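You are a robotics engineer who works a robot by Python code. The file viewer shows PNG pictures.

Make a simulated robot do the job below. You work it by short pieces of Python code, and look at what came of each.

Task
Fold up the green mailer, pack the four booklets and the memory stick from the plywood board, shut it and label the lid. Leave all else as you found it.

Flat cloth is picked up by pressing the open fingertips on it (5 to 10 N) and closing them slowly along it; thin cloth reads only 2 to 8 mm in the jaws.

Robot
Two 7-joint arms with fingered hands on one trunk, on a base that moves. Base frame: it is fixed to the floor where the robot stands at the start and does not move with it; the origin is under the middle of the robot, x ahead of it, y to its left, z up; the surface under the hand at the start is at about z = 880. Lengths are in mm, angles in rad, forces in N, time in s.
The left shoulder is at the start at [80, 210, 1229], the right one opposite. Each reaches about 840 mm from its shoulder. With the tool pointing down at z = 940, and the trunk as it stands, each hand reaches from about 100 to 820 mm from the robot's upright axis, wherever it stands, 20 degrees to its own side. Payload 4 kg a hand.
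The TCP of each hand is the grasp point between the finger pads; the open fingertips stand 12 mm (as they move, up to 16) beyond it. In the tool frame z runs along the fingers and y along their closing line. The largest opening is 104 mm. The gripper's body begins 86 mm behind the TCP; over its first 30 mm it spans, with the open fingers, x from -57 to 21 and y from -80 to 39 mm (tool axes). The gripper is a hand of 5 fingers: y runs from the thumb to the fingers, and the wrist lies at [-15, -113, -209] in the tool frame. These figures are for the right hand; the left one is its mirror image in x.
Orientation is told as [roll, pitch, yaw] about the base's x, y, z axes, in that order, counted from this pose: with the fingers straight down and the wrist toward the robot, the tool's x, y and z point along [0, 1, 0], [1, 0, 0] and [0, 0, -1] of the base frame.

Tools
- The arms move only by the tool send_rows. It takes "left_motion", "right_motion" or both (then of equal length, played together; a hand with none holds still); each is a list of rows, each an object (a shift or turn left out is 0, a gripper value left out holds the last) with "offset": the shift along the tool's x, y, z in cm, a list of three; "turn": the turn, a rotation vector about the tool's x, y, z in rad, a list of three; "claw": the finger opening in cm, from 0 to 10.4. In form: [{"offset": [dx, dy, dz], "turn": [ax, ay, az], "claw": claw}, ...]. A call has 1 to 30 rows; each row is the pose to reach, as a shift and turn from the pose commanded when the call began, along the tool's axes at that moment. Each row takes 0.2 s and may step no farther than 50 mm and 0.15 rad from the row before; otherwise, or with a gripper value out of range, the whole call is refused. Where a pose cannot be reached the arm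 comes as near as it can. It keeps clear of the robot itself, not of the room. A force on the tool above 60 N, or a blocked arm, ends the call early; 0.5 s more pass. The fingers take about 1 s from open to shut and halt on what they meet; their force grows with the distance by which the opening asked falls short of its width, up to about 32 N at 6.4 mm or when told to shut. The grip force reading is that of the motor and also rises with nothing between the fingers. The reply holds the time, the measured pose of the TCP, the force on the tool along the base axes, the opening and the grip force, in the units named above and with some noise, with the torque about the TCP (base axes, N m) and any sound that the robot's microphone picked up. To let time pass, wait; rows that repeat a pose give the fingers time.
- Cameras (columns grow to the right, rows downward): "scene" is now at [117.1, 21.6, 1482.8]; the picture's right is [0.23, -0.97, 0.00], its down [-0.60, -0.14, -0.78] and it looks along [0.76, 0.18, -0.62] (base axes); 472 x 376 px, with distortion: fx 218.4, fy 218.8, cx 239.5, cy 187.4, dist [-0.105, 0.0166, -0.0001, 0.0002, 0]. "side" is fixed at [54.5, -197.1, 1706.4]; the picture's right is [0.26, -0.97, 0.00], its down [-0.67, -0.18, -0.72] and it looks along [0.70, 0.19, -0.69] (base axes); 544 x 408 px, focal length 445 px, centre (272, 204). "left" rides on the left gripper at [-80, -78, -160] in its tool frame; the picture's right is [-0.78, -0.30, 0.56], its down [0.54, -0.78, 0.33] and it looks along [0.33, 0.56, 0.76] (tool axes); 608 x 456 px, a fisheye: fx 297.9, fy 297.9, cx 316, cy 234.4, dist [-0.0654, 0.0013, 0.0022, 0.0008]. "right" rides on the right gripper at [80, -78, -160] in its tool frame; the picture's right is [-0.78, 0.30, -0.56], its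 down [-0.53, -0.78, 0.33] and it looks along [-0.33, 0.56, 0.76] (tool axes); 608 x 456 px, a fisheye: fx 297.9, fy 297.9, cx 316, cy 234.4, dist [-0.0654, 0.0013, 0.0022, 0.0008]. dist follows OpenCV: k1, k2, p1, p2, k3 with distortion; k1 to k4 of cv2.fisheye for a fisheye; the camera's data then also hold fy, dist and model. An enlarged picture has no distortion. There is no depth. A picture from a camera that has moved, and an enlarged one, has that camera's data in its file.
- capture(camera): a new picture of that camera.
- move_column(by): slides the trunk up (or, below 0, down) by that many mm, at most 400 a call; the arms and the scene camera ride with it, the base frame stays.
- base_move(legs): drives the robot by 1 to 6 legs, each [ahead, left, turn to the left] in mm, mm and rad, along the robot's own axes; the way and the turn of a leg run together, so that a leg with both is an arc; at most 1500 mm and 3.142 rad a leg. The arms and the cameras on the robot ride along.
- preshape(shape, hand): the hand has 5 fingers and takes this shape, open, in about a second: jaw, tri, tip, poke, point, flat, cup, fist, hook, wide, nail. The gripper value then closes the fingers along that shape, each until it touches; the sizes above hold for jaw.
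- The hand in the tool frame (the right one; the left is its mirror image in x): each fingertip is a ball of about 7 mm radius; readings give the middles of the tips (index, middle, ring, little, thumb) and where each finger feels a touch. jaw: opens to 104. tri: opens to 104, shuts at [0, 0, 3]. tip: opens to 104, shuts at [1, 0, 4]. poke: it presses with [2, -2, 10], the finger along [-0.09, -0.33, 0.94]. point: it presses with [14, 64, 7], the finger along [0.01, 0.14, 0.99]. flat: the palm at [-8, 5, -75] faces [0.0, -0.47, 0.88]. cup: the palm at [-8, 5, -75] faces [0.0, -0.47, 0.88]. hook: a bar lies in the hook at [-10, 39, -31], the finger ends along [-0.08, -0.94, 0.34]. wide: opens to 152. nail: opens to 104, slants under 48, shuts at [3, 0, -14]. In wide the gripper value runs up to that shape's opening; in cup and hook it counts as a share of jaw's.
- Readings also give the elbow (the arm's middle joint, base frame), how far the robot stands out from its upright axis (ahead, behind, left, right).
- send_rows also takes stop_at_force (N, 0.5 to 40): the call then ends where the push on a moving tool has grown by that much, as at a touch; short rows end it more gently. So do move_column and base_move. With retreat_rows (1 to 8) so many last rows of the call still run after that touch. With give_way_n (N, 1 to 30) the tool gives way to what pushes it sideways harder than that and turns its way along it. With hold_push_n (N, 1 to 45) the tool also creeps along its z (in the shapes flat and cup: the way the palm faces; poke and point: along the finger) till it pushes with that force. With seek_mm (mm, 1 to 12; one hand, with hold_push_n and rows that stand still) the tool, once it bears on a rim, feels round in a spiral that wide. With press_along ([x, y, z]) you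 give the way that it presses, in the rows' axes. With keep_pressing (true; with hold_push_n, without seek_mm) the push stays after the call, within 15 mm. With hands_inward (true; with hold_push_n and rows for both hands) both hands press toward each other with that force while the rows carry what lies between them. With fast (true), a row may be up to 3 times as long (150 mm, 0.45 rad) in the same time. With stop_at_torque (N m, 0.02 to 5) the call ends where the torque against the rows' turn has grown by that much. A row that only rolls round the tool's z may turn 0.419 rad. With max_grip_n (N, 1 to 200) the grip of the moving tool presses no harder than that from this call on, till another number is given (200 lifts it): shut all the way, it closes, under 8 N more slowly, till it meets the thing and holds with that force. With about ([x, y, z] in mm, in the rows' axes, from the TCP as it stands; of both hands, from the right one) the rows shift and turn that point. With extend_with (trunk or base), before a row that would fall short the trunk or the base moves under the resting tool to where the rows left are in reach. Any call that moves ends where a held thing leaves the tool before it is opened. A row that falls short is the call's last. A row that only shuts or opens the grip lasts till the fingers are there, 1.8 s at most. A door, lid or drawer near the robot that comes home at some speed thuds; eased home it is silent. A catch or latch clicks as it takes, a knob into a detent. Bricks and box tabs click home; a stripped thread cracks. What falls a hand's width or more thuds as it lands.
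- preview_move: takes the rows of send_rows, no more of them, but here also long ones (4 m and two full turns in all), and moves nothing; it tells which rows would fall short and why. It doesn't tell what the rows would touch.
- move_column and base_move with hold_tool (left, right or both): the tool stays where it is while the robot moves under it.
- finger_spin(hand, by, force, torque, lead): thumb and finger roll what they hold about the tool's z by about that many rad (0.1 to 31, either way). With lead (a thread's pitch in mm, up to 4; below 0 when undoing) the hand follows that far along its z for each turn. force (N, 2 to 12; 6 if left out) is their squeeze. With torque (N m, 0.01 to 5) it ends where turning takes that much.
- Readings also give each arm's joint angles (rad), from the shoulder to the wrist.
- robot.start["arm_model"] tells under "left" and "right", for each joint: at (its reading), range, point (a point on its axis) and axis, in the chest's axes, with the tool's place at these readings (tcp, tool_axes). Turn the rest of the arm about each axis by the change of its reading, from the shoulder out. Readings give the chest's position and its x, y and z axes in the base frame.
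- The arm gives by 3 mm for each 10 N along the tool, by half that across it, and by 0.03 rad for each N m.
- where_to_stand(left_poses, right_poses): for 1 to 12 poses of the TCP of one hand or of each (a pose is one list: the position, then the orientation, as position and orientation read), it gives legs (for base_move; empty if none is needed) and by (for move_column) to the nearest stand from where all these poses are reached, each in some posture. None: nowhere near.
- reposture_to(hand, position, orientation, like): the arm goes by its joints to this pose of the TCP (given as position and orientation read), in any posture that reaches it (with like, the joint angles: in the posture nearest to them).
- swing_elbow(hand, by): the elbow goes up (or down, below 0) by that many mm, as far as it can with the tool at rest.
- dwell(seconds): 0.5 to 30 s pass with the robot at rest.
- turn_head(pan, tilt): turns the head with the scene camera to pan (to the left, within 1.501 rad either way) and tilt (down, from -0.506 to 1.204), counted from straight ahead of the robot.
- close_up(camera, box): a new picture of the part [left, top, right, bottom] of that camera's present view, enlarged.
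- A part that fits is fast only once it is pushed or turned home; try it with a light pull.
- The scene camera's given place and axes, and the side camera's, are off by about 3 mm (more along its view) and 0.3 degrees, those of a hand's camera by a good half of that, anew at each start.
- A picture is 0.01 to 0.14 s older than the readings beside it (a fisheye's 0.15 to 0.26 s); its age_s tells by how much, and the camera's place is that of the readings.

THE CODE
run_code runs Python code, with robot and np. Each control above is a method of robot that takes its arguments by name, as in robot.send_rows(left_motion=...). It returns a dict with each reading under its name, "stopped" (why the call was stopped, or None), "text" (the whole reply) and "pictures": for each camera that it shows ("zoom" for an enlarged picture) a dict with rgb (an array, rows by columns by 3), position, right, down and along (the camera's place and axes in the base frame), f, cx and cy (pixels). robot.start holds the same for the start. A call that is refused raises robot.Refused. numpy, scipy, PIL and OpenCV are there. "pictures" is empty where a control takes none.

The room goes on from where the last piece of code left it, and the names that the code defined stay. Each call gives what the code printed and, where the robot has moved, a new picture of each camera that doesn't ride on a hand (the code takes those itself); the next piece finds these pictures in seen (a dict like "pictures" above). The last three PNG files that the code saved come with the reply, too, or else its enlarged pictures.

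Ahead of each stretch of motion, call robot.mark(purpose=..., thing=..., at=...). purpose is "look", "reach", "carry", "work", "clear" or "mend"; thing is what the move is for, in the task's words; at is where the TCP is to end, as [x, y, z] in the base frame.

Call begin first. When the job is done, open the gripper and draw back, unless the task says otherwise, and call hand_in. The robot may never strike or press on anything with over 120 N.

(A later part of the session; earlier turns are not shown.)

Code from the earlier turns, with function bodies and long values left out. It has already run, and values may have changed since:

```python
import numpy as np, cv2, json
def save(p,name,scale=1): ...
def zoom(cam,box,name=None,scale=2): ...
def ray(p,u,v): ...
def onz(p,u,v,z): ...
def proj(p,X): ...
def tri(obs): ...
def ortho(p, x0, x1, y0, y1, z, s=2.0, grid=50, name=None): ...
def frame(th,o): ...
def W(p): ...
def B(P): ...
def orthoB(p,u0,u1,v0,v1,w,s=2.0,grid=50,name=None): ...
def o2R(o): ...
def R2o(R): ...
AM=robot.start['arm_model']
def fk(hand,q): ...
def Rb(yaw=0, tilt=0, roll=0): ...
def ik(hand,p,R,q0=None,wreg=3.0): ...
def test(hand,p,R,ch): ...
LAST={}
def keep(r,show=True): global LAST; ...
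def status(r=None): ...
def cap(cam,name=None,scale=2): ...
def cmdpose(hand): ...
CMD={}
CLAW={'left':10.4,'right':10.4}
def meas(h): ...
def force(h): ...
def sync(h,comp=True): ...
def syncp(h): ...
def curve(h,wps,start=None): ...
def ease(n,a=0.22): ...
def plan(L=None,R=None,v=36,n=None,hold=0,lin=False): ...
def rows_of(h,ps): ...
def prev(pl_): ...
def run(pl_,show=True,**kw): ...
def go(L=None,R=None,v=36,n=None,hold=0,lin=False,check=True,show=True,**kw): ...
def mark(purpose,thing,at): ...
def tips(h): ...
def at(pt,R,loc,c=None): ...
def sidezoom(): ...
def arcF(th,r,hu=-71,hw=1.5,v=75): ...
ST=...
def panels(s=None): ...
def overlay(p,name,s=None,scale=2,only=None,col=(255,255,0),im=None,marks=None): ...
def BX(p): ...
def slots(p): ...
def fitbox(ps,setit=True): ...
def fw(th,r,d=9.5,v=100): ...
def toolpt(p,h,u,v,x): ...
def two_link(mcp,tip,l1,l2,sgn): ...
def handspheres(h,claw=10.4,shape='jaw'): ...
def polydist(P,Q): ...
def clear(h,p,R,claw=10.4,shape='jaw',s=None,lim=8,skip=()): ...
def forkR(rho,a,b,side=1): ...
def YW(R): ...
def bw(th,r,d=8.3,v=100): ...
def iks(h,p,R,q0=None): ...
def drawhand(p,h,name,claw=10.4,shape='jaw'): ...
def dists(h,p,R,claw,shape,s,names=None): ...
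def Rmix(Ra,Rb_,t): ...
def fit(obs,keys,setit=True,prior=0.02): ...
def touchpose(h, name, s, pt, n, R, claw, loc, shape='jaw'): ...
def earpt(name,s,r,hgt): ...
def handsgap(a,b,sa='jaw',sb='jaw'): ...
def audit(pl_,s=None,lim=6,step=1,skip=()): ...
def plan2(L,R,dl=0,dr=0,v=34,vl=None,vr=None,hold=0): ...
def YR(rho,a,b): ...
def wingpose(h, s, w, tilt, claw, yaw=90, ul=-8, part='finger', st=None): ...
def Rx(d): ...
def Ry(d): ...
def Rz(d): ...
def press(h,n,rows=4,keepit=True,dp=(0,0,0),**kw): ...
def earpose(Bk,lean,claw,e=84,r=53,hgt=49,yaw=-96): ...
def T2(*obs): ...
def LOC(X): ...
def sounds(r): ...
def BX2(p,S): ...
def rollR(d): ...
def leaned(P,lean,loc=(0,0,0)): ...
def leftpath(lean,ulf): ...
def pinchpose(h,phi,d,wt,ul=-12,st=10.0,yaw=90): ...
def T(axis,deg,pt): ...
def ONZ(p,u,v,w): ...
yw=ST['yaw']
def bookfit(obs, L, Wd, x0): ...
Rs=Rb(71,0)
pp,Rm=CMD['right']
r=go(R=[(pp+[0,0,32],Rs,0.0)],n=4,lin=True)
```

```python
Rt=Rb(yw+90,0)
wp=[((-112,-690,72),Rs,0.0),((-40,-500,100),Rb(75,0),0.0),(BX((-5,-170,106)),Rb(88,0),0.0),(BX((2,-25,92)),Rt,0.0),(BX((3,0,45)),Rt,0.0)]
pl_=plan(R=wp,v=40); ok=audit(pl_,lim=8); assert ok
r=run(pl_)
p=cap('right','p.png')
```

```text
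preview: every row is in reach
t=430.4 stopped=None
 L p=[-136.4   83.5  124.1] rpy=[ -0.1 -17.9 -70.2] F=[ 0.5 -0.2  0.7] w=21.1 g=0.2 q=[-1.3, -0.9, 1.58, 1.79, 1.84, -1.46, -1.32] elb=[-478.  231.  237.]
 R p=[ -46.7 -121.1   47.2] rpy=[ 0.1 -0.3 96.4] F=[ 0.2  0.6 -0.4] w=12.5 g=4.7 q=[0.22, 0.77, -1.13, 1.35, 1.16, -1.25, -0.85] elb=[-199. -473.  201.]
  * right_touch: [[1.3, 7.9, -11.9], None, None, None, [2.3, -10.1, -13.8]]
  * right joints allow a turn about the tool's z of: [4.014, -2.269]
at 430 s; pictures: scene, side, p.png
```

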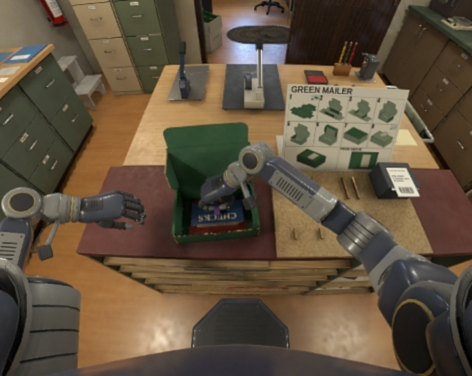

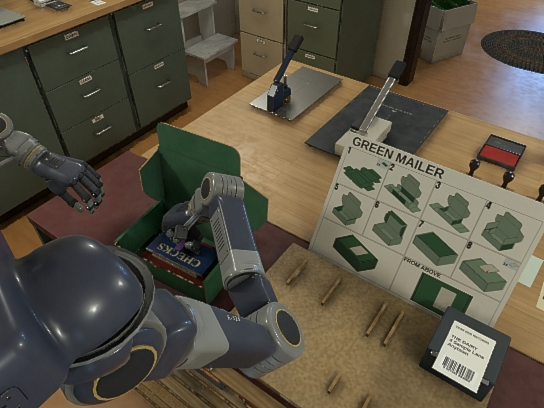

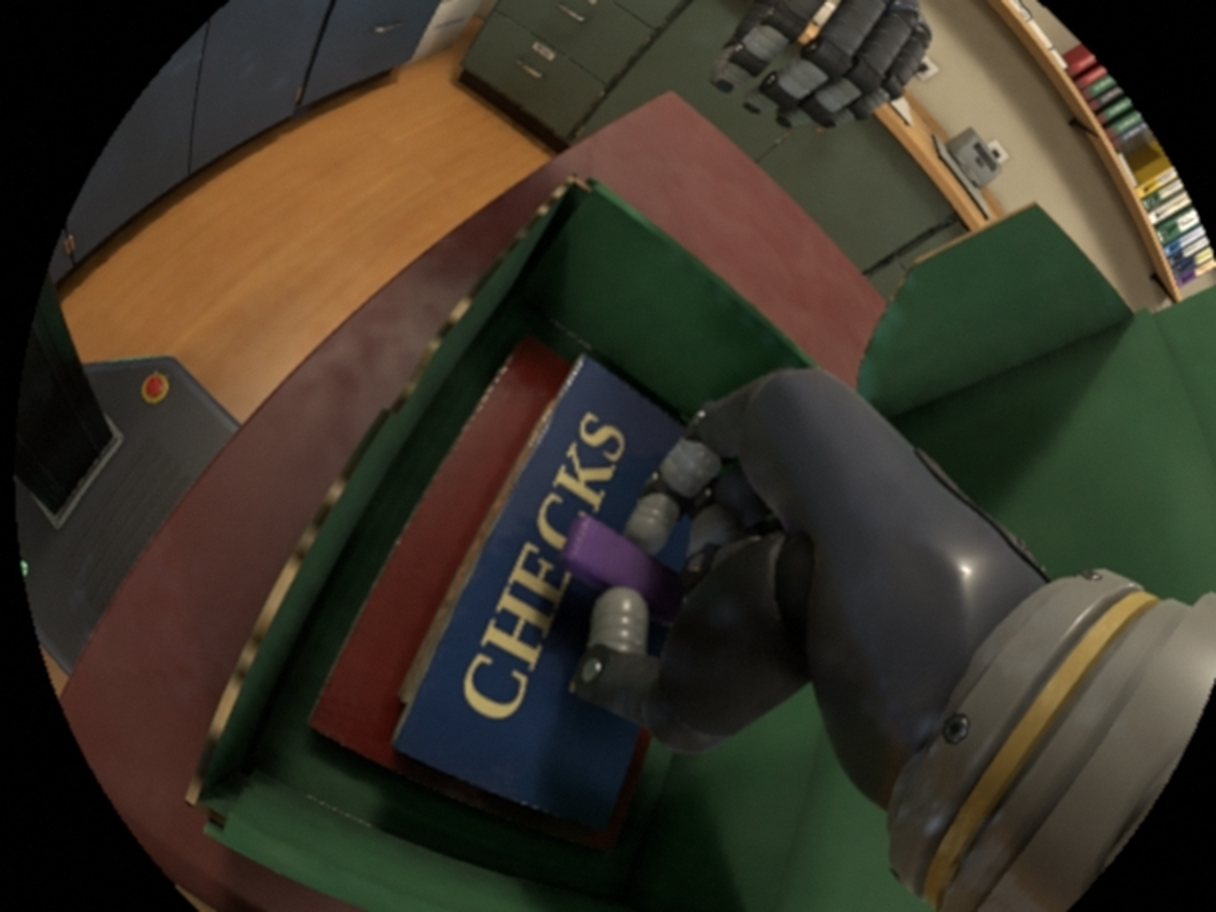

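```python
r=go(R=[(BX((0,0,27)),Rt,0.0)],n=4,lin=True,stop_at_force=1.8)
pp=CMD['right'][0]
mark('clear','memory stick',pp+[0,0,70])
r=go(R=[(pp+[0,0,1],Rt,3.4)],n=2,hold=1)
p=cap('right','p.png'); pl=cap('left','pl.png')
```

```text
preview: every row is in reach
t=432.0 stopped=stopped in row 4 (right hand): the force on the tool changed by as much as was asked; the commanded pose now lies on the row's line, as far along as the tool got
 L p=[-136.2   83.5  124. ] rpy=[ -0.1 -17.9 -70.2] F=[ 0.2 -0.2 -0.1] w=21.1 g=0.1 q=[-1.3, -0.9, 1.58, 1.79, 1.84, -1.46, -1.32] elb=[-478.  231.  237.]
 R p=[ -49.6 -121.7   31.3] rpy=[ 0.1 -0.3 96.4] F=[-0.7  0.2 -0.7] w=13.0 g=4.6 q=[0.23, 0.74, -1.14, 1.34, 1.15, -1.23, -0.87] elb=[-204. -467.  195.]
  * right_touch: [[1.9, 8.1, -12.1], None, None, None, [3.9, -10.3, -14.0]]
  * right joints allow a turn about the tool's z of: [2.618, -2.094]
  * stopped in row 4 (right hand): the force on the tool changed by as much as was asked; the commanded pose now lies on the row's line, as far along as the tool got
preview: every row is in reach
t=433.7 stopped=None
 L p=[-136.3   83.5  124.1] rpy=[ -0.1 -17.9 -70.2] F=[-0.8 -0.4 -0.4] w=21.1 g=0.1 q=[-1.3, -0.9, 1.58, 1.79, 1.84, -1.46, -1.32] elb=[-478.  231.  237.]
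 R p=[ -49.5 -121.5   31.6] rpy=[ 0.1 -0.3 96.4] F=[-0.1 -0.9 -0.2] w=33.8 g=0.0 q=[0.23, 0.74, -1.14, 1.34, 1.15, -1.23, -0.87] elb=[-205. -469.  194.]
  * right joints allow a turn about the tool's z of: [2.618, -2.094]
at 434 s; pictures: scene, side, p.png, pl.png
```

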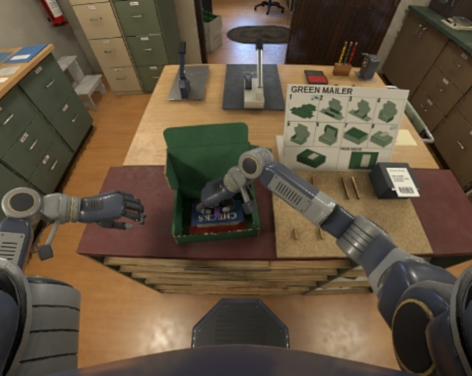

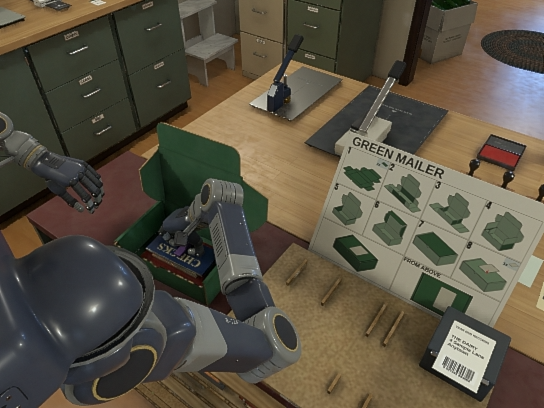

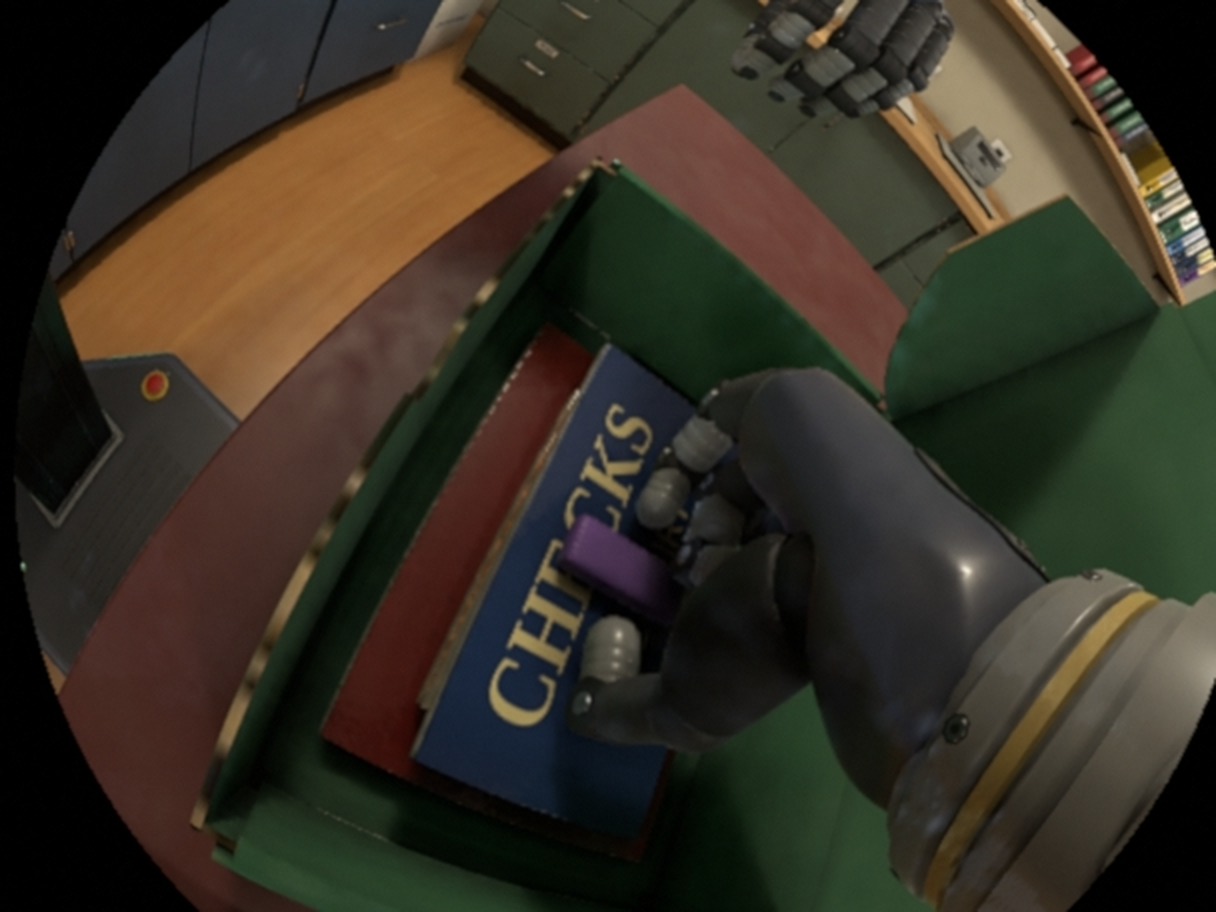

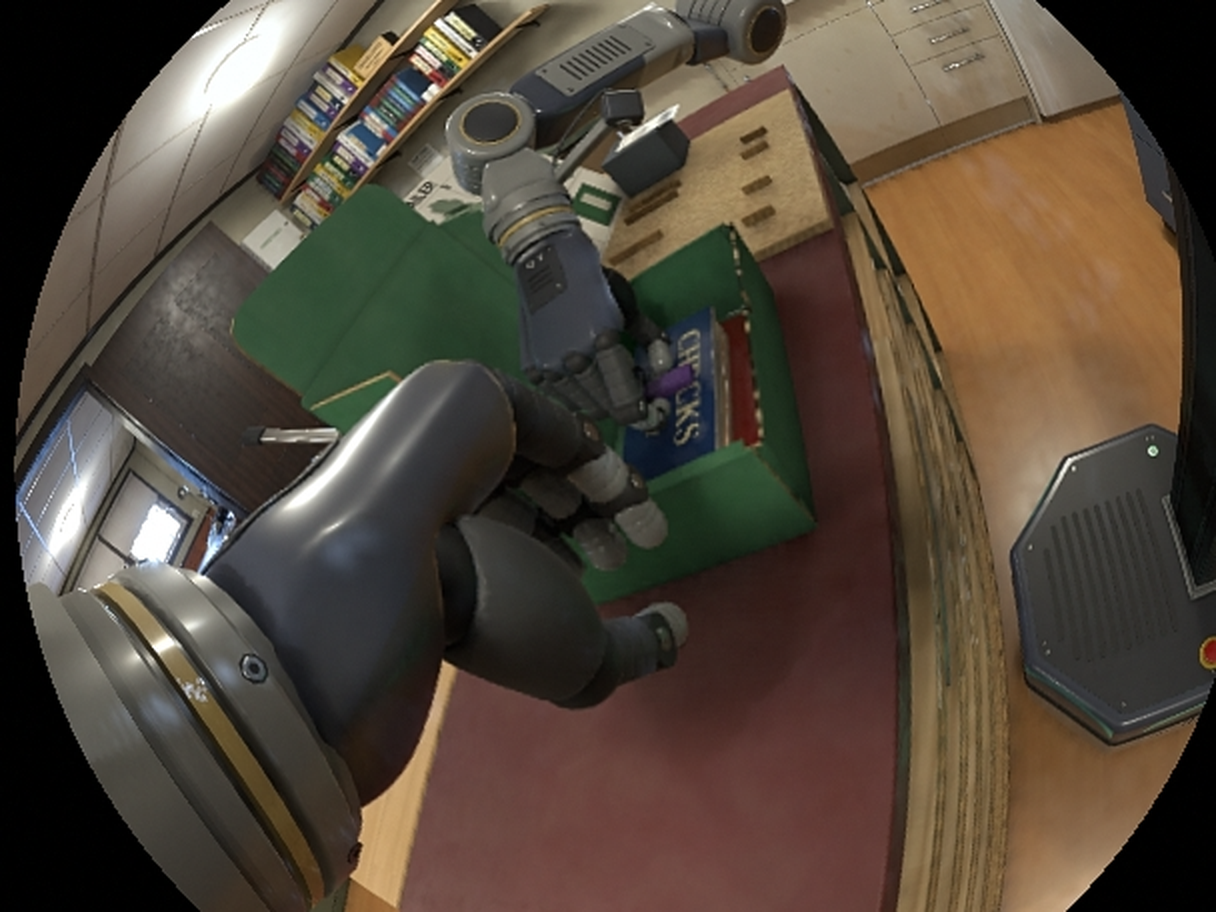

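```python
z1=zoom('scene',[160,160,196,196],'z1.png'); z2=zoom('right',[380,80,600,260],'z2.png'); z3=zoom('side',[130,150,200,220],'z3.png')
```

```text
at 434 s; pictures: z1.png, z2.png, z3.png
```

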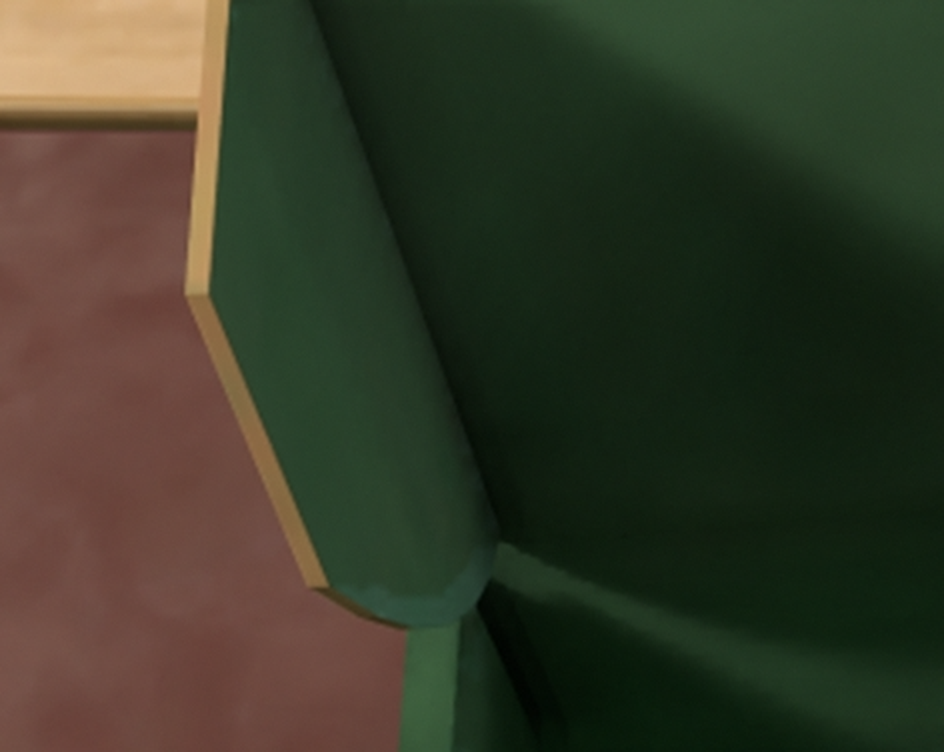

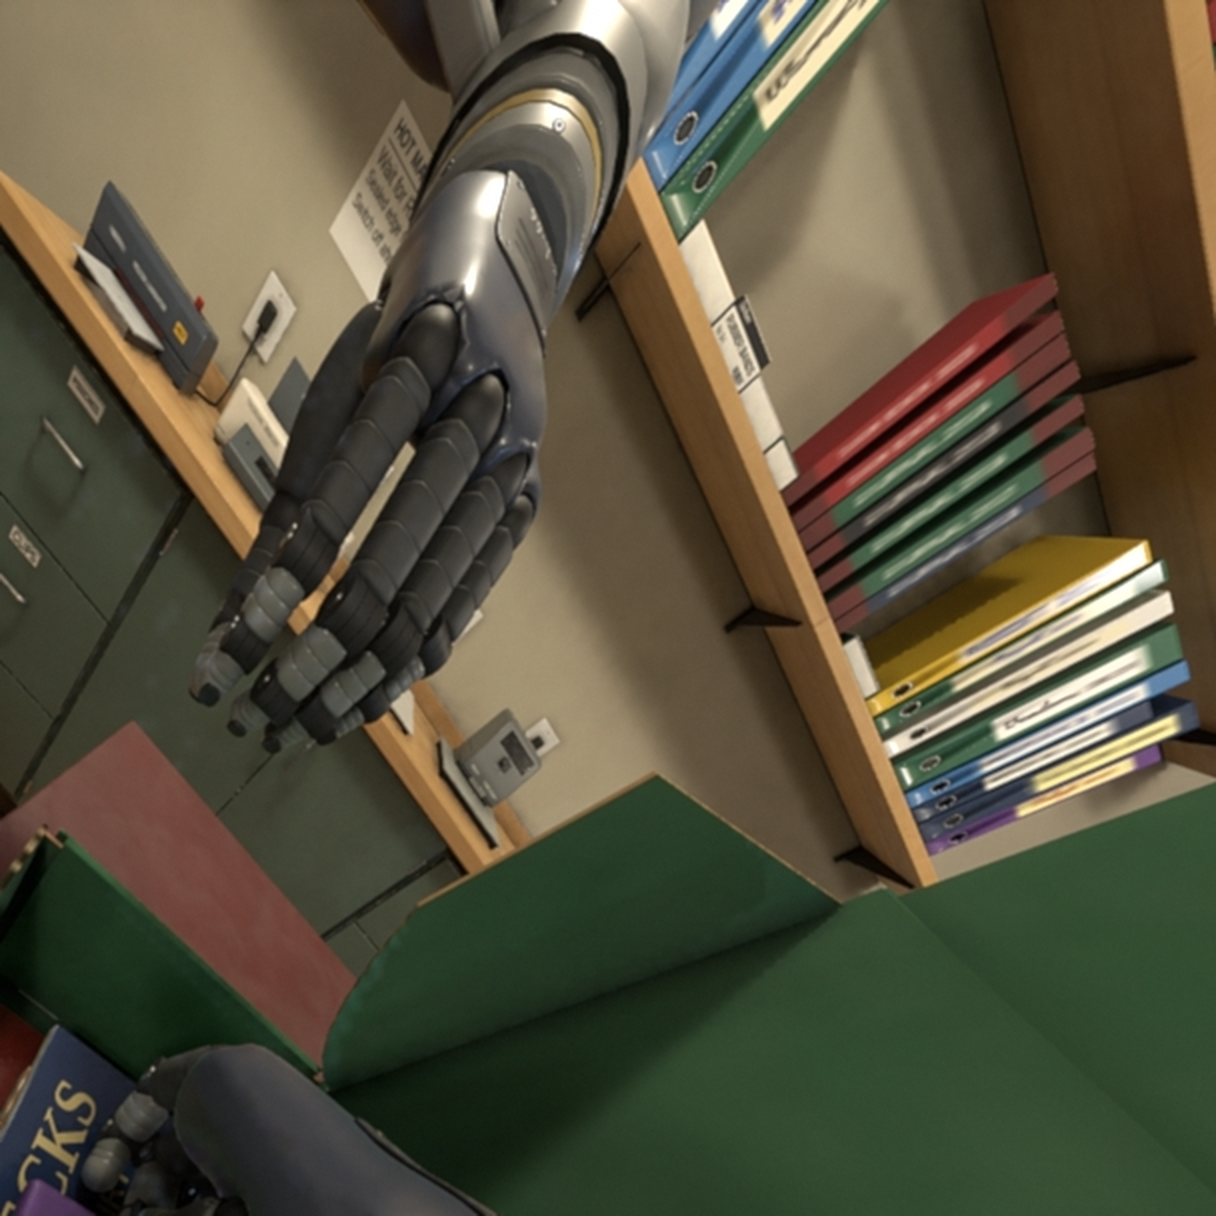

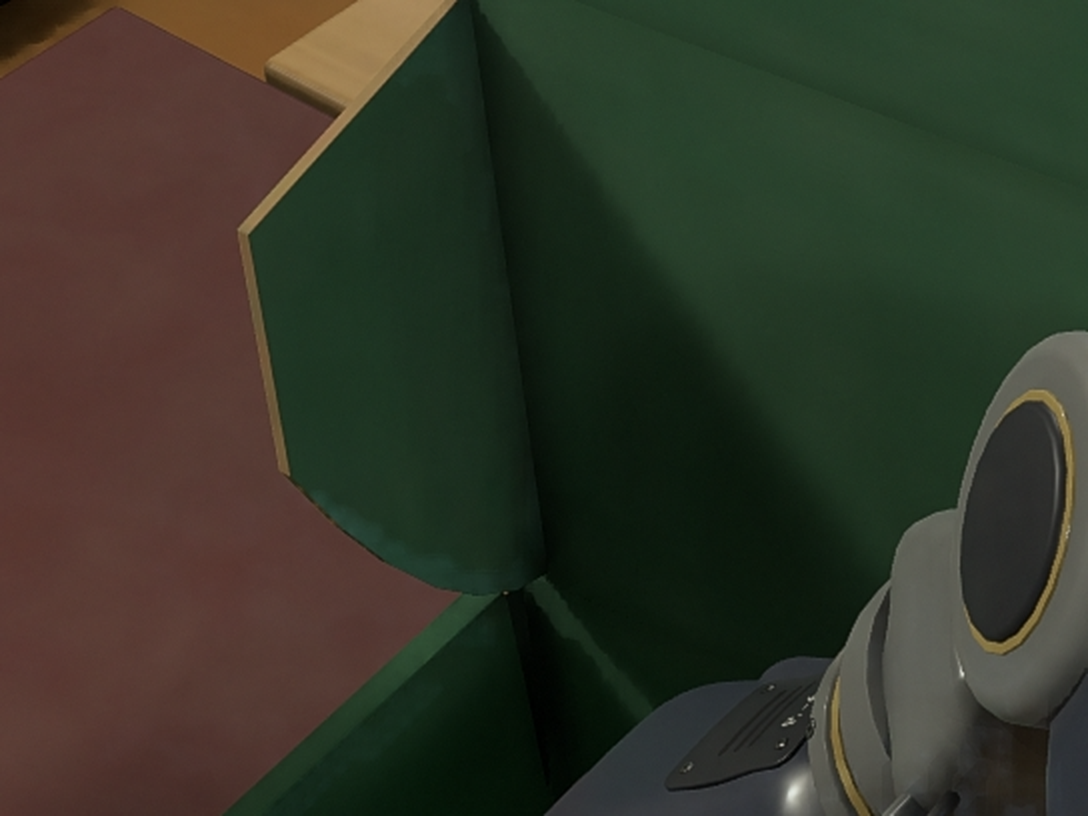

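```python
zs=zoom('scene',[140,110,300,260],'zs.png')
for n,o in dict(h0=[(z1,499,545),(z3,546,576),(z2,330,1088)],c4=[(z1,210,294),(z3,250,236),(z2,657,777)],c3=[(z1,330,588),(z3,291,473),(z2,417,908)]).items():
    X,e=T2(*o); X2,e2=T2(o[0],o[2]); print(n,np.round(LOC(X),1),e,np.round(LOC(X2),1),e2)
for w_ in (72,76): print(w_,[np.round(LOC(ONZ(z1,*q,w_)),1) for q in ((499,545),(459,620),(454,750),(410,628),(400,750))])
z4=zoom('scene',[228,155,264,191],'z4.png')
```

```text
h0 [ 78.4 110.5  78.8] [1.4, 2.2, 1.1] [ 80.2 110.5  78.1] [0.3, 0.3]
c4 [ 31.4 115.8 203.3] [1.9, 3.1, 1.4] [ 33.1 115.3 203.3] [0.4, 0.4]
c3 [ 25.8 115.7 146.5] [1.7, 2.8, 1.3] [ 27.1 114.8 146.1] [0.4, 0.4]
72 [array([ 84.9, 112. ,  72. ]), array([ 71.5, 117.4,  72. ]), array([ 47.9, 116.9,  72. ]), array([ 70.7, 124.8,  72. ]), array([ 48.7, 125. ,  72. ])]
76 [array([ 82., 111.,  76.]), array([ 68.7, 116.3,  76. ]), array([ 45.3, 115.8,  76. ]), array([ 68. , 123.7,  76. ]), array([ 46.1, 123.8,  76. ])]
at 434 s; pictures: zs.png, z4.png
```

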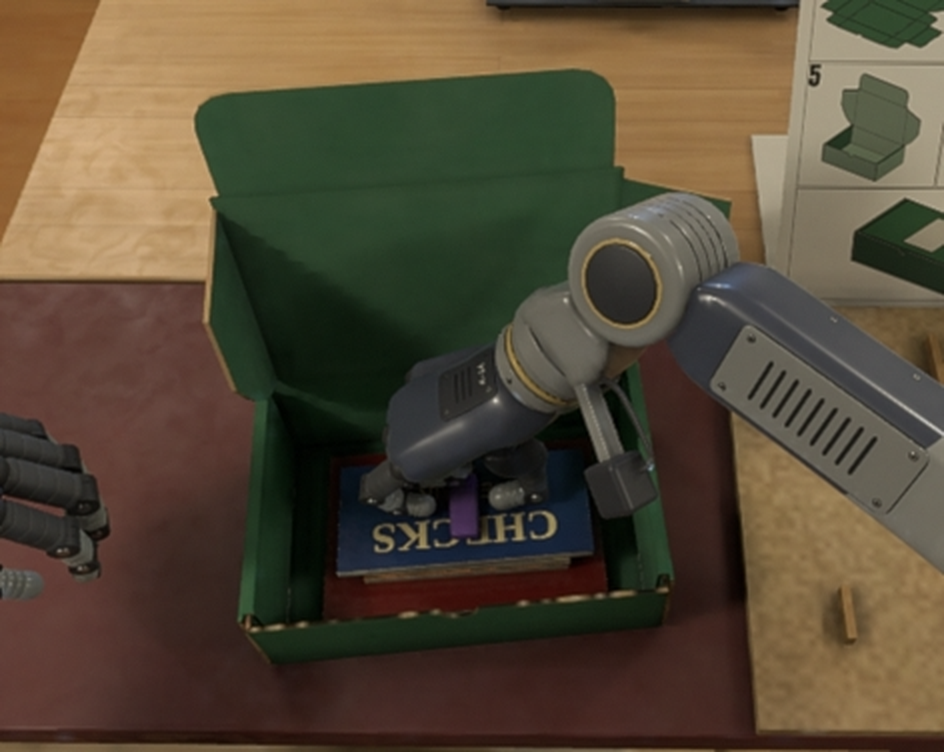

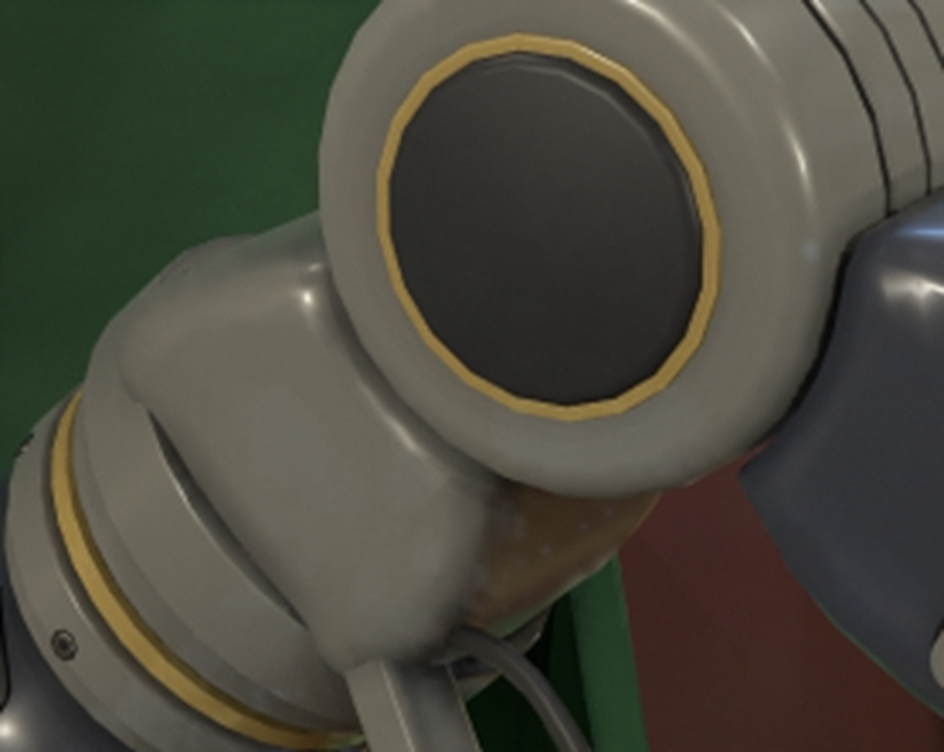

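```python
ST.update(dL=86)
overlay(zs,'a.png')
def lid2(phi,th):
    H=np.array([79+74*np.cos(np.radians(ST['Bk'])),1.5+74*np.sin(np.radians(ST['Bk']))]); f=np.radians(phi); g=np.radians(phi-th)
    el=np.array([-np.cos(f),np.sin(f)]); nl=np.array([np.sin(f),np.cos(f)]); et=np.array([-np.cos(g),np.sin(g)]); nt=np.array([np.sin(g),np.cos(g)])
    return H,el,nl,H+153*el,et,nt
def sdict(phi,th,dR=None): return dict(lid=180-ST['Bk']-phi,tuck=th,**({} if dR is None else dict(dR=dR)))
def tuckpt(phi,th,a,off,y):
    H,el,nl,C,et,nt=lid2(phi,th); q=C+a*et+off*nt; return BX((q[0],y,q[1]))
def flappt(phi,al,s,d,off):
    # right flap, off = distance from its mid plane on the outer side
    H,el,nl,C,et,nt=lid2(phi,0); a=np.radians(al)
    inn=d*np.sin(a)-off*np.cos(a); out=d*np.cos(a)+off*np.sin(a); q=H+s*el-inn*nl
    return BX((q[0],-111-out,q[1]))
def tpinch(phi,th,beta,claw,a=45,y=45,roll=-25):
    R=Rb(ST['yaw'],90-(phi-th)+beta,roll); return (tuckpt(phi,th,a,0,y)-R@np.array([0,0,3.5]),R,claw)
def tpush(phi,th,tau,claw,yaw,roll,a=45,y=50):
    R=Rb(ST['yaw']+yaw,tau,roll); return (tuckpt(phi,th,a,8.5,y)-R@np.array([2.5,7+claw*5,3.7]),R,claw)
q=np.array(LAST['left_joint angles']); ch=B(LAST['chest position'])
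seq=[('app',96.6,0,tpinch(96.6,0,12,5,y=140)),('p0',96.6,0,tpinch(96.6,0,12,5)),('p1',94,35,tpinch(94,35,10,.3)),('p2',91,70,tpinch(91,70,0,.3)),('p3',88,102,tpinch(88,102,-12,.3)),('p4',70,80,tpinch(70,80,-12,.3)),('p5',50,58,tpinch(50,58,-12,.3)),
('q1',42,80,tpush(42,80,72,5,-15,-15)),('q2',33,100,tpush(33,100,62,7,-25,-10)),('q3',23,100,tpush(23,100,55,7,-30,-5)),('q4',15,98,tpush(15,98,50,7,-30,-5))]
for n,phi,th,(P_,R_,c) in seq:
    q,e1,e2=ik('left',P_-ch,R_,q); J=fk('left',q)[2]
    print(n,np.round(LOC(P_)),np.round(q,2).tolist(),round(e1,1),'elb',np.round(J[3]+ch),'wr',np.round(J[5]+ch),'|',clear('left',P_,R_,c,s=sdict(phi,th,92 if phi<80 else 0),lim=8))
print(AM['left']['range'])
```

```text
app [106. 141. 275.] [-1.87, -1.15, 1.94, 1.94, 1.15, -1.16, 0.76] 8.1 elb [-333.  276.  295.] wr [-113.  128.  436.] | 
p0 [106.  46. 275.] [-1.87, -1.15, 1.72, 2.08, 0.95, -0.91, 1.03] 39.5 elb [-334.  278.  299.] wr [-135.   76.  400.] | 
p1 [ 69.  46. 269.] [-1.71, -0.65, 1.4, 2.29, 0.0, -0.78, 0.98] 0.1 elb [-389.  197.  187.] wr [-202.   12.  333.] | iT:tuck=-0 i3:tuck=-0 t2:tuck=0 tT:tuck=0 lT:tuck=1 mT:tuck=1 l3:tuck=1 m3:tuck=1 rT:tuck=2
p2 [ 41.  46. 246.] [-1.78, -1.04, 0.73, 2.08, -1.5, -1.06, 2.32] 0.1 elb [-352.  274.  284.] wr [-236.    8.  206.] | t2:tuck=-0 tT:tuck=0 lT:tuck=0 iT:tuck=0 mT:tuck=0 l3:tuck=1 i3:tuck=1 m3:tuck=1 rT:tuck=1
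p3 [ 31.  46. 217.] [-1.87, -0.87, 0.68, 1.67, -2.0, -1.4, 2.53] 0.0 elb [-336.  244.  242.] wr [-213.   11.   98.] | rT:tuck=-1 mT:tuck=-1 r3:tuck=-1 lT:tuck=-1 m3:tuck=-1 l3:tuck=-1 t2:tuck=-0 tT:tuck=-0 iT:tuck=1
p4 [-17.  46. 211.] [-1.77, -0.9, 0.48, 1.8, -2.0, -1.44, 2.44] 0.0 elb [-355.  254.  250.] wr [-269.    5.  105.] | rT:tuck=-1 mT:tuck=-1 r3:tuck=-1 lT:tuck=-1 m3:tuck=-1 l3:tuck=-1 t2:tuck=-0 tT:tuck=-0 iT:tuck=1
p5 [-63.  46. 187.] [-1.71, -0.87, 0.29, 1.78, -2.05, -1.55, 2.38] 0.0 elb [-365.  251.  244.] wr [-318.   -1.   86.] | rT:tuck=-1 mT:tuck=-1 r3:tuck=-1 lT:tuck=-1 m3:tuck=-1 l3:tuck=-1 t2:tuck=-0 tT:tuck=-0 iT:tuck=1
q1 [-85.  52. 128.] [-1.7, -0.94, 0.15, 1.79, -1.95, -1.48, 2.47] 0.0 elb [-364.  263.  262.] wr [-351.   24.   81.] | rT:tuck=-6 r3:tuck=-6 mT:tuck=-3 lT:tuck=-3 m3:tuck=-3 l3:tuck=-3 iT:tuck=3 i3:tuck=4
q2 [-92.  58.  85.] [-1.75, -1.02, 0.13, 1.78, -1.87, -1.37, 2.54] 0.0 elb [-351.  273.  282.] wr [-352.   50.   81.] | lT:tuck=-8 l3:tuck=-8 rT:tuck=-6 r3:tuck=-6 mT:tuck=-5 m3:tuck=-4 r2:tuck=4 l2:tuck=4 iT:tuck=5
q3 [-101.   62.   61.] [-1.75, -1.04, 0.1, 1.8, -1.8, -1.29, 2.49] 0.0 elb [-350.  277.  289.] wr [-358.   55.   87.] | lT:tuck=-6 l3:tuck=-6 rT:tuck=-6 r3:tuck=-5 mT:tuck=-5 m3:tuck=-4 r2:tuck=1 l2:tuck=2 iT:tuck=5
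q4 [-106.   63.   42.] [-1.75, -1.04, 0.1, 1.81, -1.74, -1.23, 2.47] 0.0 elb [-349.  277.  290.] wr [-360.   54.   88.] | iT:F=-7 i3:F=-6 rT:tuck=-5 lT:tuck=-5 r3:tuck=-5 mT:tuck=-5 l3:tuck=-5 m3:tuck=-4 r2:tuck=-2
[[-1.8675, 1.8675], [-1.15192, 2.16421], [-2.56563, 2.56563], [0.03491, 2.56563], [-2.86234, 2.86234], [-2.00713, 2.00713], [-3.00197, 3.00197]]
at 434 s; pictures: a.png
```

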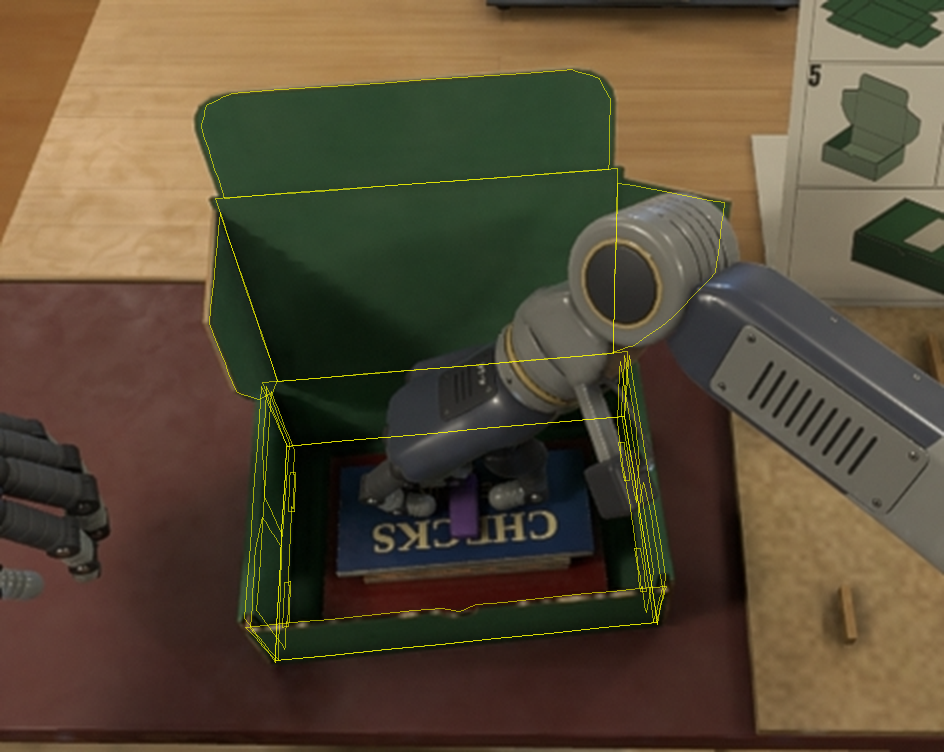

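```python
def chain(seq,q,h='left',wreg=3.0):
    out=[]
    for n,phi,th,(P_,R_,c) in seq:
        q,e1,e2=ik(h,P_-ch,R_,q,wreg); J=fk(h,q)[2]; out.append(q)
        print(n,np.round(LOC(P_)),np.round(q,2).tolist(),round(e1,1),'elb',np.round(J[3]+ch),'wr',np.round(J[5]+ch))
    return out
qs=chain(seq,np.array([0.6,0.9,-0.5,1.8,0,-1.2,0]))
qa=np.array(LAST['left_joint angles'])
def jpath(h,qa,qb,n=11,claw=5,show=True):
    P=[fk(h,qa+(qb-qa)*t) for t in np.linspace(0,1,n)]
    if show:
        for P_,R_,J,_ in P: print('   ',np.round(P_+ch),np.round(np.degrees(R2o(R_))),'elb',np.round(J[3]+ch),clear(h,P_+ch,R_,claw,lim=20))
    return np.array([p[0]+ch for p in P])
jpath('left',qa,qs[0]);
```

```text
app [106. 141. 275.] [0.57, 0.71, -0.27, 1.91, 0.66, -1.77, 0.36] 0.0 elb [-245.  114.  183.] wr [-101.  119.  447.]
p0 [106.  46. 275.] [0.36, 0.72, -0.39, 1.94, 0.49, -1.73, 0.59] 0.0 elb [-225.   84.  185.] wr [-90.  25. 447.]
p1 [ 69.  46. 269.] [0.37, -0.01, -0.37, 2.29, 0.31, -0.89, 0.09] 0.1 elb [-417.   10.  123.] wr [-202.   12.  333.]
p2 [ 41.  46. 246.] [0.98, -0.57, -0.61, 2.08, 1.68, -0.75, -1.72] 0.1 elb [-502. -128.  179.] wr [-236.    9.  206.]
p3 [ 31.  46. 217.] [1.22, -0.53, -0.66, 1.67, 2.14, -1.28, -2.31] 0.0 elb [-462. -140.  172.] wr [-213.   11.   98.]
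p4 [-17.  46. 211.] [1.11, -0.69, -0.45, 1.8, 2.09, -1.36, -2.25] 0.0 elb [-493. -169.  203.] wr [-268.    5.  104.]
p5 [-63.  46. 187.] [1.05, -0.79, -0.27, 1.78, 2.11, -1.5, -2.28] 0.0 elb [-513. -183.  226.] wr [-318.   -1.   86.]
q1 [-85.  52. 128.] [0.96, -0.79, -0.11, 1.79, 1.96, -1.47, -2.14] 0.0 elb [-526. -173.  225.] wr [-351.   24.   81.]
q2 [-92.  58.  85.] [0.9, -0.73, -0.03, 1.78, 1.81, -1.44, -2.04] 0.0 elb [-529. -155.  211.] wr [-352.   50.   81.]
q3 [-101.   62.   61.] [0.87, -0.74, 0.0, 1.8, 1.71, -1.4, -2.04] 0.0 elb [-533. -154.  214.] wr [-358.   55.   87.]
q4 [-106.   63.   42.] [0.86, -0.74, 0.01, 1.81, 1.64, -1.36, -2.02] 0.0 elb [-536. -154.  215.] wr [-360.   54.   88.]
    [-137.   82.  127.] [  0. -18. -70.] elb [-477.  232.  237.] 
    [-175.   44.   84.] [-15. -19. -58.] elb [-503.  186.  204.] 
    [-193.   -6.   64.] [-29. -18. -48.] elb [-512.  136.  175.] r2:iL=-3 lT:sL=-3 rT:F=-3 r3:iL=-3 l3:sL=-2 r3:F=-2 r2:F=-2 r2:sL=-2 r3:sL=-1
    [-189.  -57.   65.] [-38. -17. -41.] elb [-503.   87.  153.] r2:F=-3 r3:F=-3 lT:F=-1 rT:F=-1 l3:F=-1 m2:F=1 m3:F=1 l2:F=8 l1:iL=9
    [-166.  -97.   81.] [-45. -16. -36.] elb [-478.   45.  136.] mT:F=-3 m3:F=-3 rT:F=3 r3:F=4 iT:F=12 i3:F=12 m2:F=15 lT:F=17 l3:F=17
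    [-131. -121.  109.] [-48. -14. -32.] elb [-440.   16.  126.] 
    [ -89. -126.  142.] [-48. -12. -28.] elb [-394.    2.  122.] palm:dL=19
    [ -47. -111.  177.] [-45. -10. -23.] elb [-345.    7.  126.] palm:dL=1 l1:lid=18 l2:lid=18 r1:lid=19 r2:lid=20
    [ -9. -78. 211.] [-40.  -7. -16.] elb [-300.   28.  138.] r1:tuck=-9 l1:tuck=-9 m1:tuck=-9 r2:lid=-8 m2:tuck=-8 l2:lid=-8 l1:lid=-8 l3:lid=-7 l2:tuck=-7
    [ 21. -30. 244.] [-33.  -6.  -6.] elb [-265.   65.  157.] iT:tuck=-2 i3:tuck=-2 i1:tuck=1 mT:tuck=3 m3:tuck=3 i2:tuck=5 rT:tuck=8 mT:lid=8 r3:tuck=8
    [ 40.  32. 275.] [-25.  -5.   6.] elb [-245.  114.  183.]
at 434 s; pictures: none, as the robot has not moved
```

```python
def chain2(seq,q,h='left'):
    for n,phi,th,(P_,R_,c) in seq:
        q,e1,e2=ik(h,P_-ch,R_,q); J=fk(h,q)[2]
        s=sdict(phi,th,92 if phi<80 else 0)
        print(n,np.round(LOC(P_)),np.round(q,2).tolist(),round(e1,1),'wr',np.round(J[5]+ch),'|',clear(h,P_,R_,c,s=s,lim=10,skip=('tuck',)),'|',clear(h,P_,R_,c,s=s,lim=-1.5,skip=tuple(k for k in panels() if k!='tuck')))
for roll,y in ((-50,62),(-60,55)):
    tp=lambda phi,th,b,c,y=y: tpinch(phi,th,b,c,y=y,roll=roll)
    seq=[('app',96.6,0,tp(96.6,0,12,5,y=140)),('p0',96.6,0,tp(96.6,0,12,5)),('p1',94,35,tp(94,35,10,.3)),('p2',91,70,tp(91,70,0,.3)),('p3',88,102,tp(88,102,-12,.3)),('p4',70,80,tp(70,80,-12,.3)),('p5',50,58,tp(50,58,-12,.3))]
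    chain2(seq,np.array(LAST['left_joint angles']))
```

```text
app [106. 143. 274.] [-1.75, -1.04, 1.88, 1.79, 1.56, -0.95, 0.54] 0.1 wr [-103.  189.  386.] |  | 
p0 [106.  65. 274.] [-1.87, -1.15, 1.72, 1.9, 1.34, -0.73, 0.89] 2.5 wr [-97. 113. 383.] |  | 
p1 [ 69.  65. 268.] [-1.55, -1.04, 1.25, 2.05, 1.01, 0.01, 0.56] 0.1 wr [-172.  102.  287.] |  | 
p2 [ 42.  65. 245.] [-1.49, -0.96, 0.94, 1.85, 0.66, 0.69, 0.41] 0.0 wr [-189.  100.  184.] |  | 
p3 [ 32.  65. 217.] [-1.61, -0.8, 0.95, 1.51, 0.44, 1.18, 0.28] 0.0 wr [-162.  103.  100.] | t0:dL=7 t1:dL=9 | lT:tuck=-5 l3:tuck=-4 rT:tuck=-3 r3:tuck=-3 mT:tuck=-2 m3:tuck=-2
p4 [-16.  65. 211.] [-1.43, -0.86, 0.74, 1.66, 0.46, 1.17, 0.22] 0.0 wr [-217.   97.  102.] |  | lT:tuck=-5 l3:tuck=-4 rT:tuck=-3 r3:tuck=-3 mT:tuck=-2 m3:tuck=-2
p5 [-62.  65. 186.] [-1.32, -0.89, 0.54, 1.67, 0.44, 1.24, 0.15] 0.0 wr [-267.   92.   82.] |  | lT:tuck=-5 l3:tuck=-4 rT:tuck=-3 r3:tuck=-3 mT:tuck=-2 m3:tuck=-2
app [106. 143. 274.] [-1.67, -1.13, 1.69, 1.73, 1.92, -0.74, 0.34] 0.1 wr [-102.  208.  354.] |  | 
p0 [106.  58. 274.] [-1.83, -1.15, 1.62, 1.85, 1.58, -0.55, 0.74] 0.0 wr [-92. 124. 354.] |  | 
p1 [ 70.  58. 268.] [-1.64, -1.15, 1.17, 1.93, 0.71, 0.29, 1.03] 0.1 wr [-153.  116.  263.] |  | 
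p2 [ 42.  58. 245.] [-1.57, -0.94, 1.03, 1.73, 0.45, 0.8, 0.73] 0.0 wr [-160.  116.  172.] | lT:lid=9 l3:lid=10 | 
p3 [ 32.  58. 217.] [-1.69, -0.79, 1.08, 1.42, 0.29, 1.24, 0.52] 0.0 wr [-132.  119.  101.] | t0:dL=-1 t1:dL=4 lT:lid=6 l3:lid=7 | lT:tuck=-6 l3:tuck=-6 rT:tuck=-4 r3:tuck=-4 mT:tuck=-2 m3:tuck=-2
p4 [-15.  58. 211.] [-1.5, -0.83, 0.87, 1.57, 0.3, 1.21, 0.48] 0.0 wr [-187.  113.  101.] | lT:lid=6 l3:lid=7 | lT:tuck=-6 l3:tuck=-6 rT:tuck=-4 r3:tuck=-4 mT:tuck=-2 m3:tuck=-2
p5 [-61.  58. 186.] [-1.36, -0.85, 0.67, 1.6, 0.28, 1.27, 0.41] 0.0 wr [-237.  107.   80.] | lT:lid=6 l3:lid=7 | lT:tuck=-6 l3:tuck=-6 rT:tuck=-4 r3:tuck=-4 mT:tuck=-2 m3:tuck=-2
at 434 s; pictures: none, as the robot has not moved
```

```python
def fpush(phi,al,R,claw=1.0,s=98,d=48,off=8.5): return (flappt(phi,al,s,d,off)-R@np.array([6,7+claw*5,4]),R,claw)
def cgrip(phi,th,R,claw,a=42,y=-45,off=8.5): return (tuckpt(phi,th,a,off,y)-R@np.array([0,-8-claw*5,3]),R,claw)
tp=lambda phi,th,b,c,y=64,a=42: tpinch(phi,th,b,c,y=y,roll=-50,a=a)
for Rf in (Rb(yw+20,15,35),Rb(yw+74,50,0)):
    q=np.array(LAST['right_joint angles'])
    for phi,th,al in ((88,102,0),(88,102,30),(88,102,60),(88,102,95),(70,80,95),(50,58,95)):
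        P_,R_,c=fpush(phi,al,Rf); q,e1,e2=ik('right',P_-ch,R_,q)
        print(phi,al,np.round(LOC(P_)),np.round(q,2).tolist(),round(e1,1),'gap',round(handsgap(tp(phi,th,-12,.3),(P_,R_,c))),clear('right',P_,R_,c,s=sdict(phi,th,al),lim=10))
    print()
Rg=Rb(yw+10,18,10)
for phi,th in ((50,58),(44,80),(36,100),(28,102),(23,102),(18,100)):
    P_,R_,c=cgrip(phi,th,Rg,5.2); q,e1,e2=ik('right',P_-ch,R_,q)
    print(phi,th,np.round(LOC(P_)),np.round(q,2).tolist(),round(e1,1),'gap',round(handsgap(tp(50,58,-12,.3),(P_,R_,c))),clear('right',P_,R_,c,s=sdict(phi,th,90),lim=12))
```

```text
88 0 [  80. -170.  170.] [0.7, 0.55, -0.75, 1.59, 1.19, -1.24, -0.15] 0.0 gap 218 iT:dR=0 i3:dR=1 t2:dR=2 tT:dR=3 mT:dR=7 m3:dR=7
88 30 [  55. -168.  169.] [0.75, 0.47, -0.76, 1.69, 1.15, -1.28, -0.14] 0.0 gap 211 t2:dR=-3 tT:dR=-3 iT:dR=0 i3:dR=1
88 60 [  34. -153.  169.] [0.77, 0.4, -0.78, 1.78, 1.1, -1.3, -0.11] 0.0 gap 196 iT:dR=0 i3:dR=1 t2:dR=4 tT:dR=4 i2:dR=9
88 95 [  23. -126.  168.] [0.75, 0.34, -0.82, 1.85, 1.03, -1.27, -0.06] 0.0 gap 169 iT:dR=1 i3:dR=1 i2:dR=3
70 95 [  -4. -126.  148.] [0.82, 0.18, -0.81, 1.91, 0.98, -1.32, -0.17] 0.0 gap 173 iT:dR=0 i3:dR=1 i2:dR=2
50 95 [ -25. -126.  116.] [0.87, 0.01, -0.77, 1.91, 0.94, -1.36, -0.35] 0.0 gap 179 iT:dR=0 i3:dR=1 i2:dR=2

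88 0 [  91. -171.  167.] [0.57, 0.63, -0.59, 1.11, 1.84, -1.45, -1.48] 0.0 gap 217 i2:dR=-2 t2:dR=-0 tT:dR=-0 i3:dR=-0 iT:dR=0 i1:dR=5
88 30 [  66. -169.  166.] [0.63, 0.55, -0.6, 1.23, 1.81, -1.47, -1.44] 0.0 gap 210 iT:dR=0 i2:dR=1 i3:dR=1 t2:dR=8 tT:dR=9 i1:dR=9
88 60 [  45. -154.  165.] [0.66, 0.47, -0.62, 1.34, 1.77, -1.46, -1.41] 0.0 gap 194 iT:dR=0 i3:dR=1 i2:dR=2
88 95 [  34. -127.  165.] [0.64, 0.41, -0.64, 1.42, 1.73, -1.41, -1.38] 0.0 gap 167 iT:dR=1 i3:dR=1 i2:dR=2 m2:dR=3 mT:dR=3 m3:dR=4 rT:dR=9 r3:dR=10
70 95 [   7. -127.  144.] [0.7, 0.29, -0.64, 1.47, 1.68, -1.47, -1.43] 0.0 gap 171 iT:dR=1 i3:dR=1 i2:dR=2 m2:dR=3 m3:dR=3 mT:dR=4 rT:dR=9 r2:dR=10 r3:dR=10
50 95 [ -14. -127.  113.] [0.75, 0.2, -0.63, 1.46, 1.63, -1.53, -1.52] 0.0 gap 176 iT:dR=1 i3:dR=1 i2:dR=1 m2:dR=3 m3:dR=3 mT:dR=4 r2:dR=9 rT:dR=10 r3:dR=10

50 58 [-27. -40. 208.] [-0.0, 0.31, -0.78, 2.21, -0.12, -1.51, 0.56] 0.1 gap 90 t2:tuck=-1 tT:tuck=-0
44 80 [-35. -40. 177.] [0.02, 0.14, -0.8, 2.19, -0.2, -1.37, 0.51] 0.0 gap 92 t2:tuck=-1 tT:tuck=-0 iT:lid=10 i3:lid=10 mT:lid=10 m3:lid=11
36 100 [-36. -40. 145.] [0.05, 0.0, -0.78, 2.15, -0.24, -1.2, 0.45] 0.0 gap 92 t2:tuck=-1 tT:tuck=-0 mT:lid=2 m3:lid=2 iT:lid=2 i3:lid=3 rT:lid=5 r3:lid=5 lT:lid=11
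28 102 [-41. -40. 122.] [0.05, -0.09, -0.75, 2.12, -0.27, -1.1, 0.42] 0.0 gap 87 mT:lid=-5 m3:lid=-4 iT:lid=-4 i3:lid=-3 rT:lid=-2 r3:lid=-2 t2:tuck=-1 tT:tuck=-1 lT:lid=5
23 102 [-43. -40. 109.] [0.05, -0.14, -0.74, 2.09, -0.28, -1.03, 0.4] 0.0 gap 86 iT:lid=-8 mT:lid=-8 i3:lid=-7 m3:lid=-7 rT:lid=-7 r3:lid=-6 t2:tuck=-1 tT:tuck=-1 lT:lid=1
18 100 [-46. -40.  96.] [0.05, -0.19, -0.72, 2.07, -0.29, -0.97, 0.38] 0.0 gap 87 rT:lid=-5 iT:lid=-5 r3:lid=-5 i3:lid=-4 lT:lid=-4 l3:lid=-3 mT:lid=-3 m3:lid=-2 t2:tuck=-1
at 434 s; pictures: none, as the robot has not moved
```

```python
Rf=Rb(yw+20,15,42)
A1=tp(91,3,15,8.4,y=150,a=40); A2=tp(91,3,15,8.4,y=64,a=40)
Lw=[(BX((-5,218,205)),Rmix(CMD['left'][1],A1[1],0.55),7.0),(A1[0]+[-6,8,-6],A1[1],8.4),A2]
F0=fpush(90,0,Rf,5.5,off=22,d=100)
Rw=[(BX((0,-2,70)),Rt,3.4),(BX((-2,-50,115)),Rb(yw+80,3,6),3.4),(BX((15,-170,150)),Rmix(Rt,Rf,0.6),3.4),(BX((45,-250,172)),Rf,3.4)]
pl_=plan(L=Lw,R=Rw,v=34); print(len(pl_['left']),LOC(A2[0]),LOC(F0[0]))
audit(pl_,lim=9)
q=np.array(LAST['left_joint angles'])
for P_,R_,c in pl_['left']:
    q,e1,e2=ik('left',P_-ch,R_,q); print(np.round(q,2).tolist(),round(e1,1))
```

```text
18 [ 83.8  66.7 270.5] [  76.6 -229.   163.4]
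preview: every row is in reach
[-1.3, -0.9, 1.59, 1.76, 1.86, -1.46, -1.3] 0.0
[-1.3, -0.9, 1.61, 1.76, 1.88, -1.46, -1.26] 0.0
[-1.3, -0.91, 1.63, 1.75, 1.91, -1.44, -1.2] 0.0
[-1.3, -0.91, 1.65, 1.74, 1.94, -1.42, -1.12] 0.0
[-1.3, -0.91, 1.67, 1.73, 1.96, -1.39, -1.02] 0.0
[-1.3, -0.91, 1.69, 1.73, 1.98, -1.35, -0.92] 0.0
[-1.31, -0.92, 1.7, 1.74, 2.0, -1.3, -0.82] 0.0
[-1.32, -0.92, 1.71, 1.74, 2.0, -1.25, -0.71] 0.0
[-1.33, -0.93, 1.72, 1.76, 2.0, -1.17, -0.58] 0.0
[-1.35, -0.93, 1.72, 1.79, 1.97, -1.07, -0.41] 0.0
[-1.38, -0.95, 1.71, 1.82, 1.92, -0.95, -0.22] 0.0
[-1.42, -0.98, 1.69, 1.86, 1.84, -0.83, -0.02] 0.0
[-1.47, -1.01, 1.68, 1.89, 1.76, -0.74, 0.15] 0.0
[-1.52, -1.03, 1.66, 1.91, 1.69, -0.69, 0.26] 0.0
[-1.58, -1.05, 1.64, 1.94, 1.57, -0.63, 0.4] 0.0
[-1.64, -1.04, 1.63, 1.98, 1.41, -0.61, 0.56] 0.0
[-1.69, -1.01, 1.63, 2.01, 1.28, -0.61, 0.68] 0.0
[-1.73, -1.0, 1.64, 2.02, 1.2, -0.62, 0.75] 0.0
at 434 s; pictures: scene, side
```

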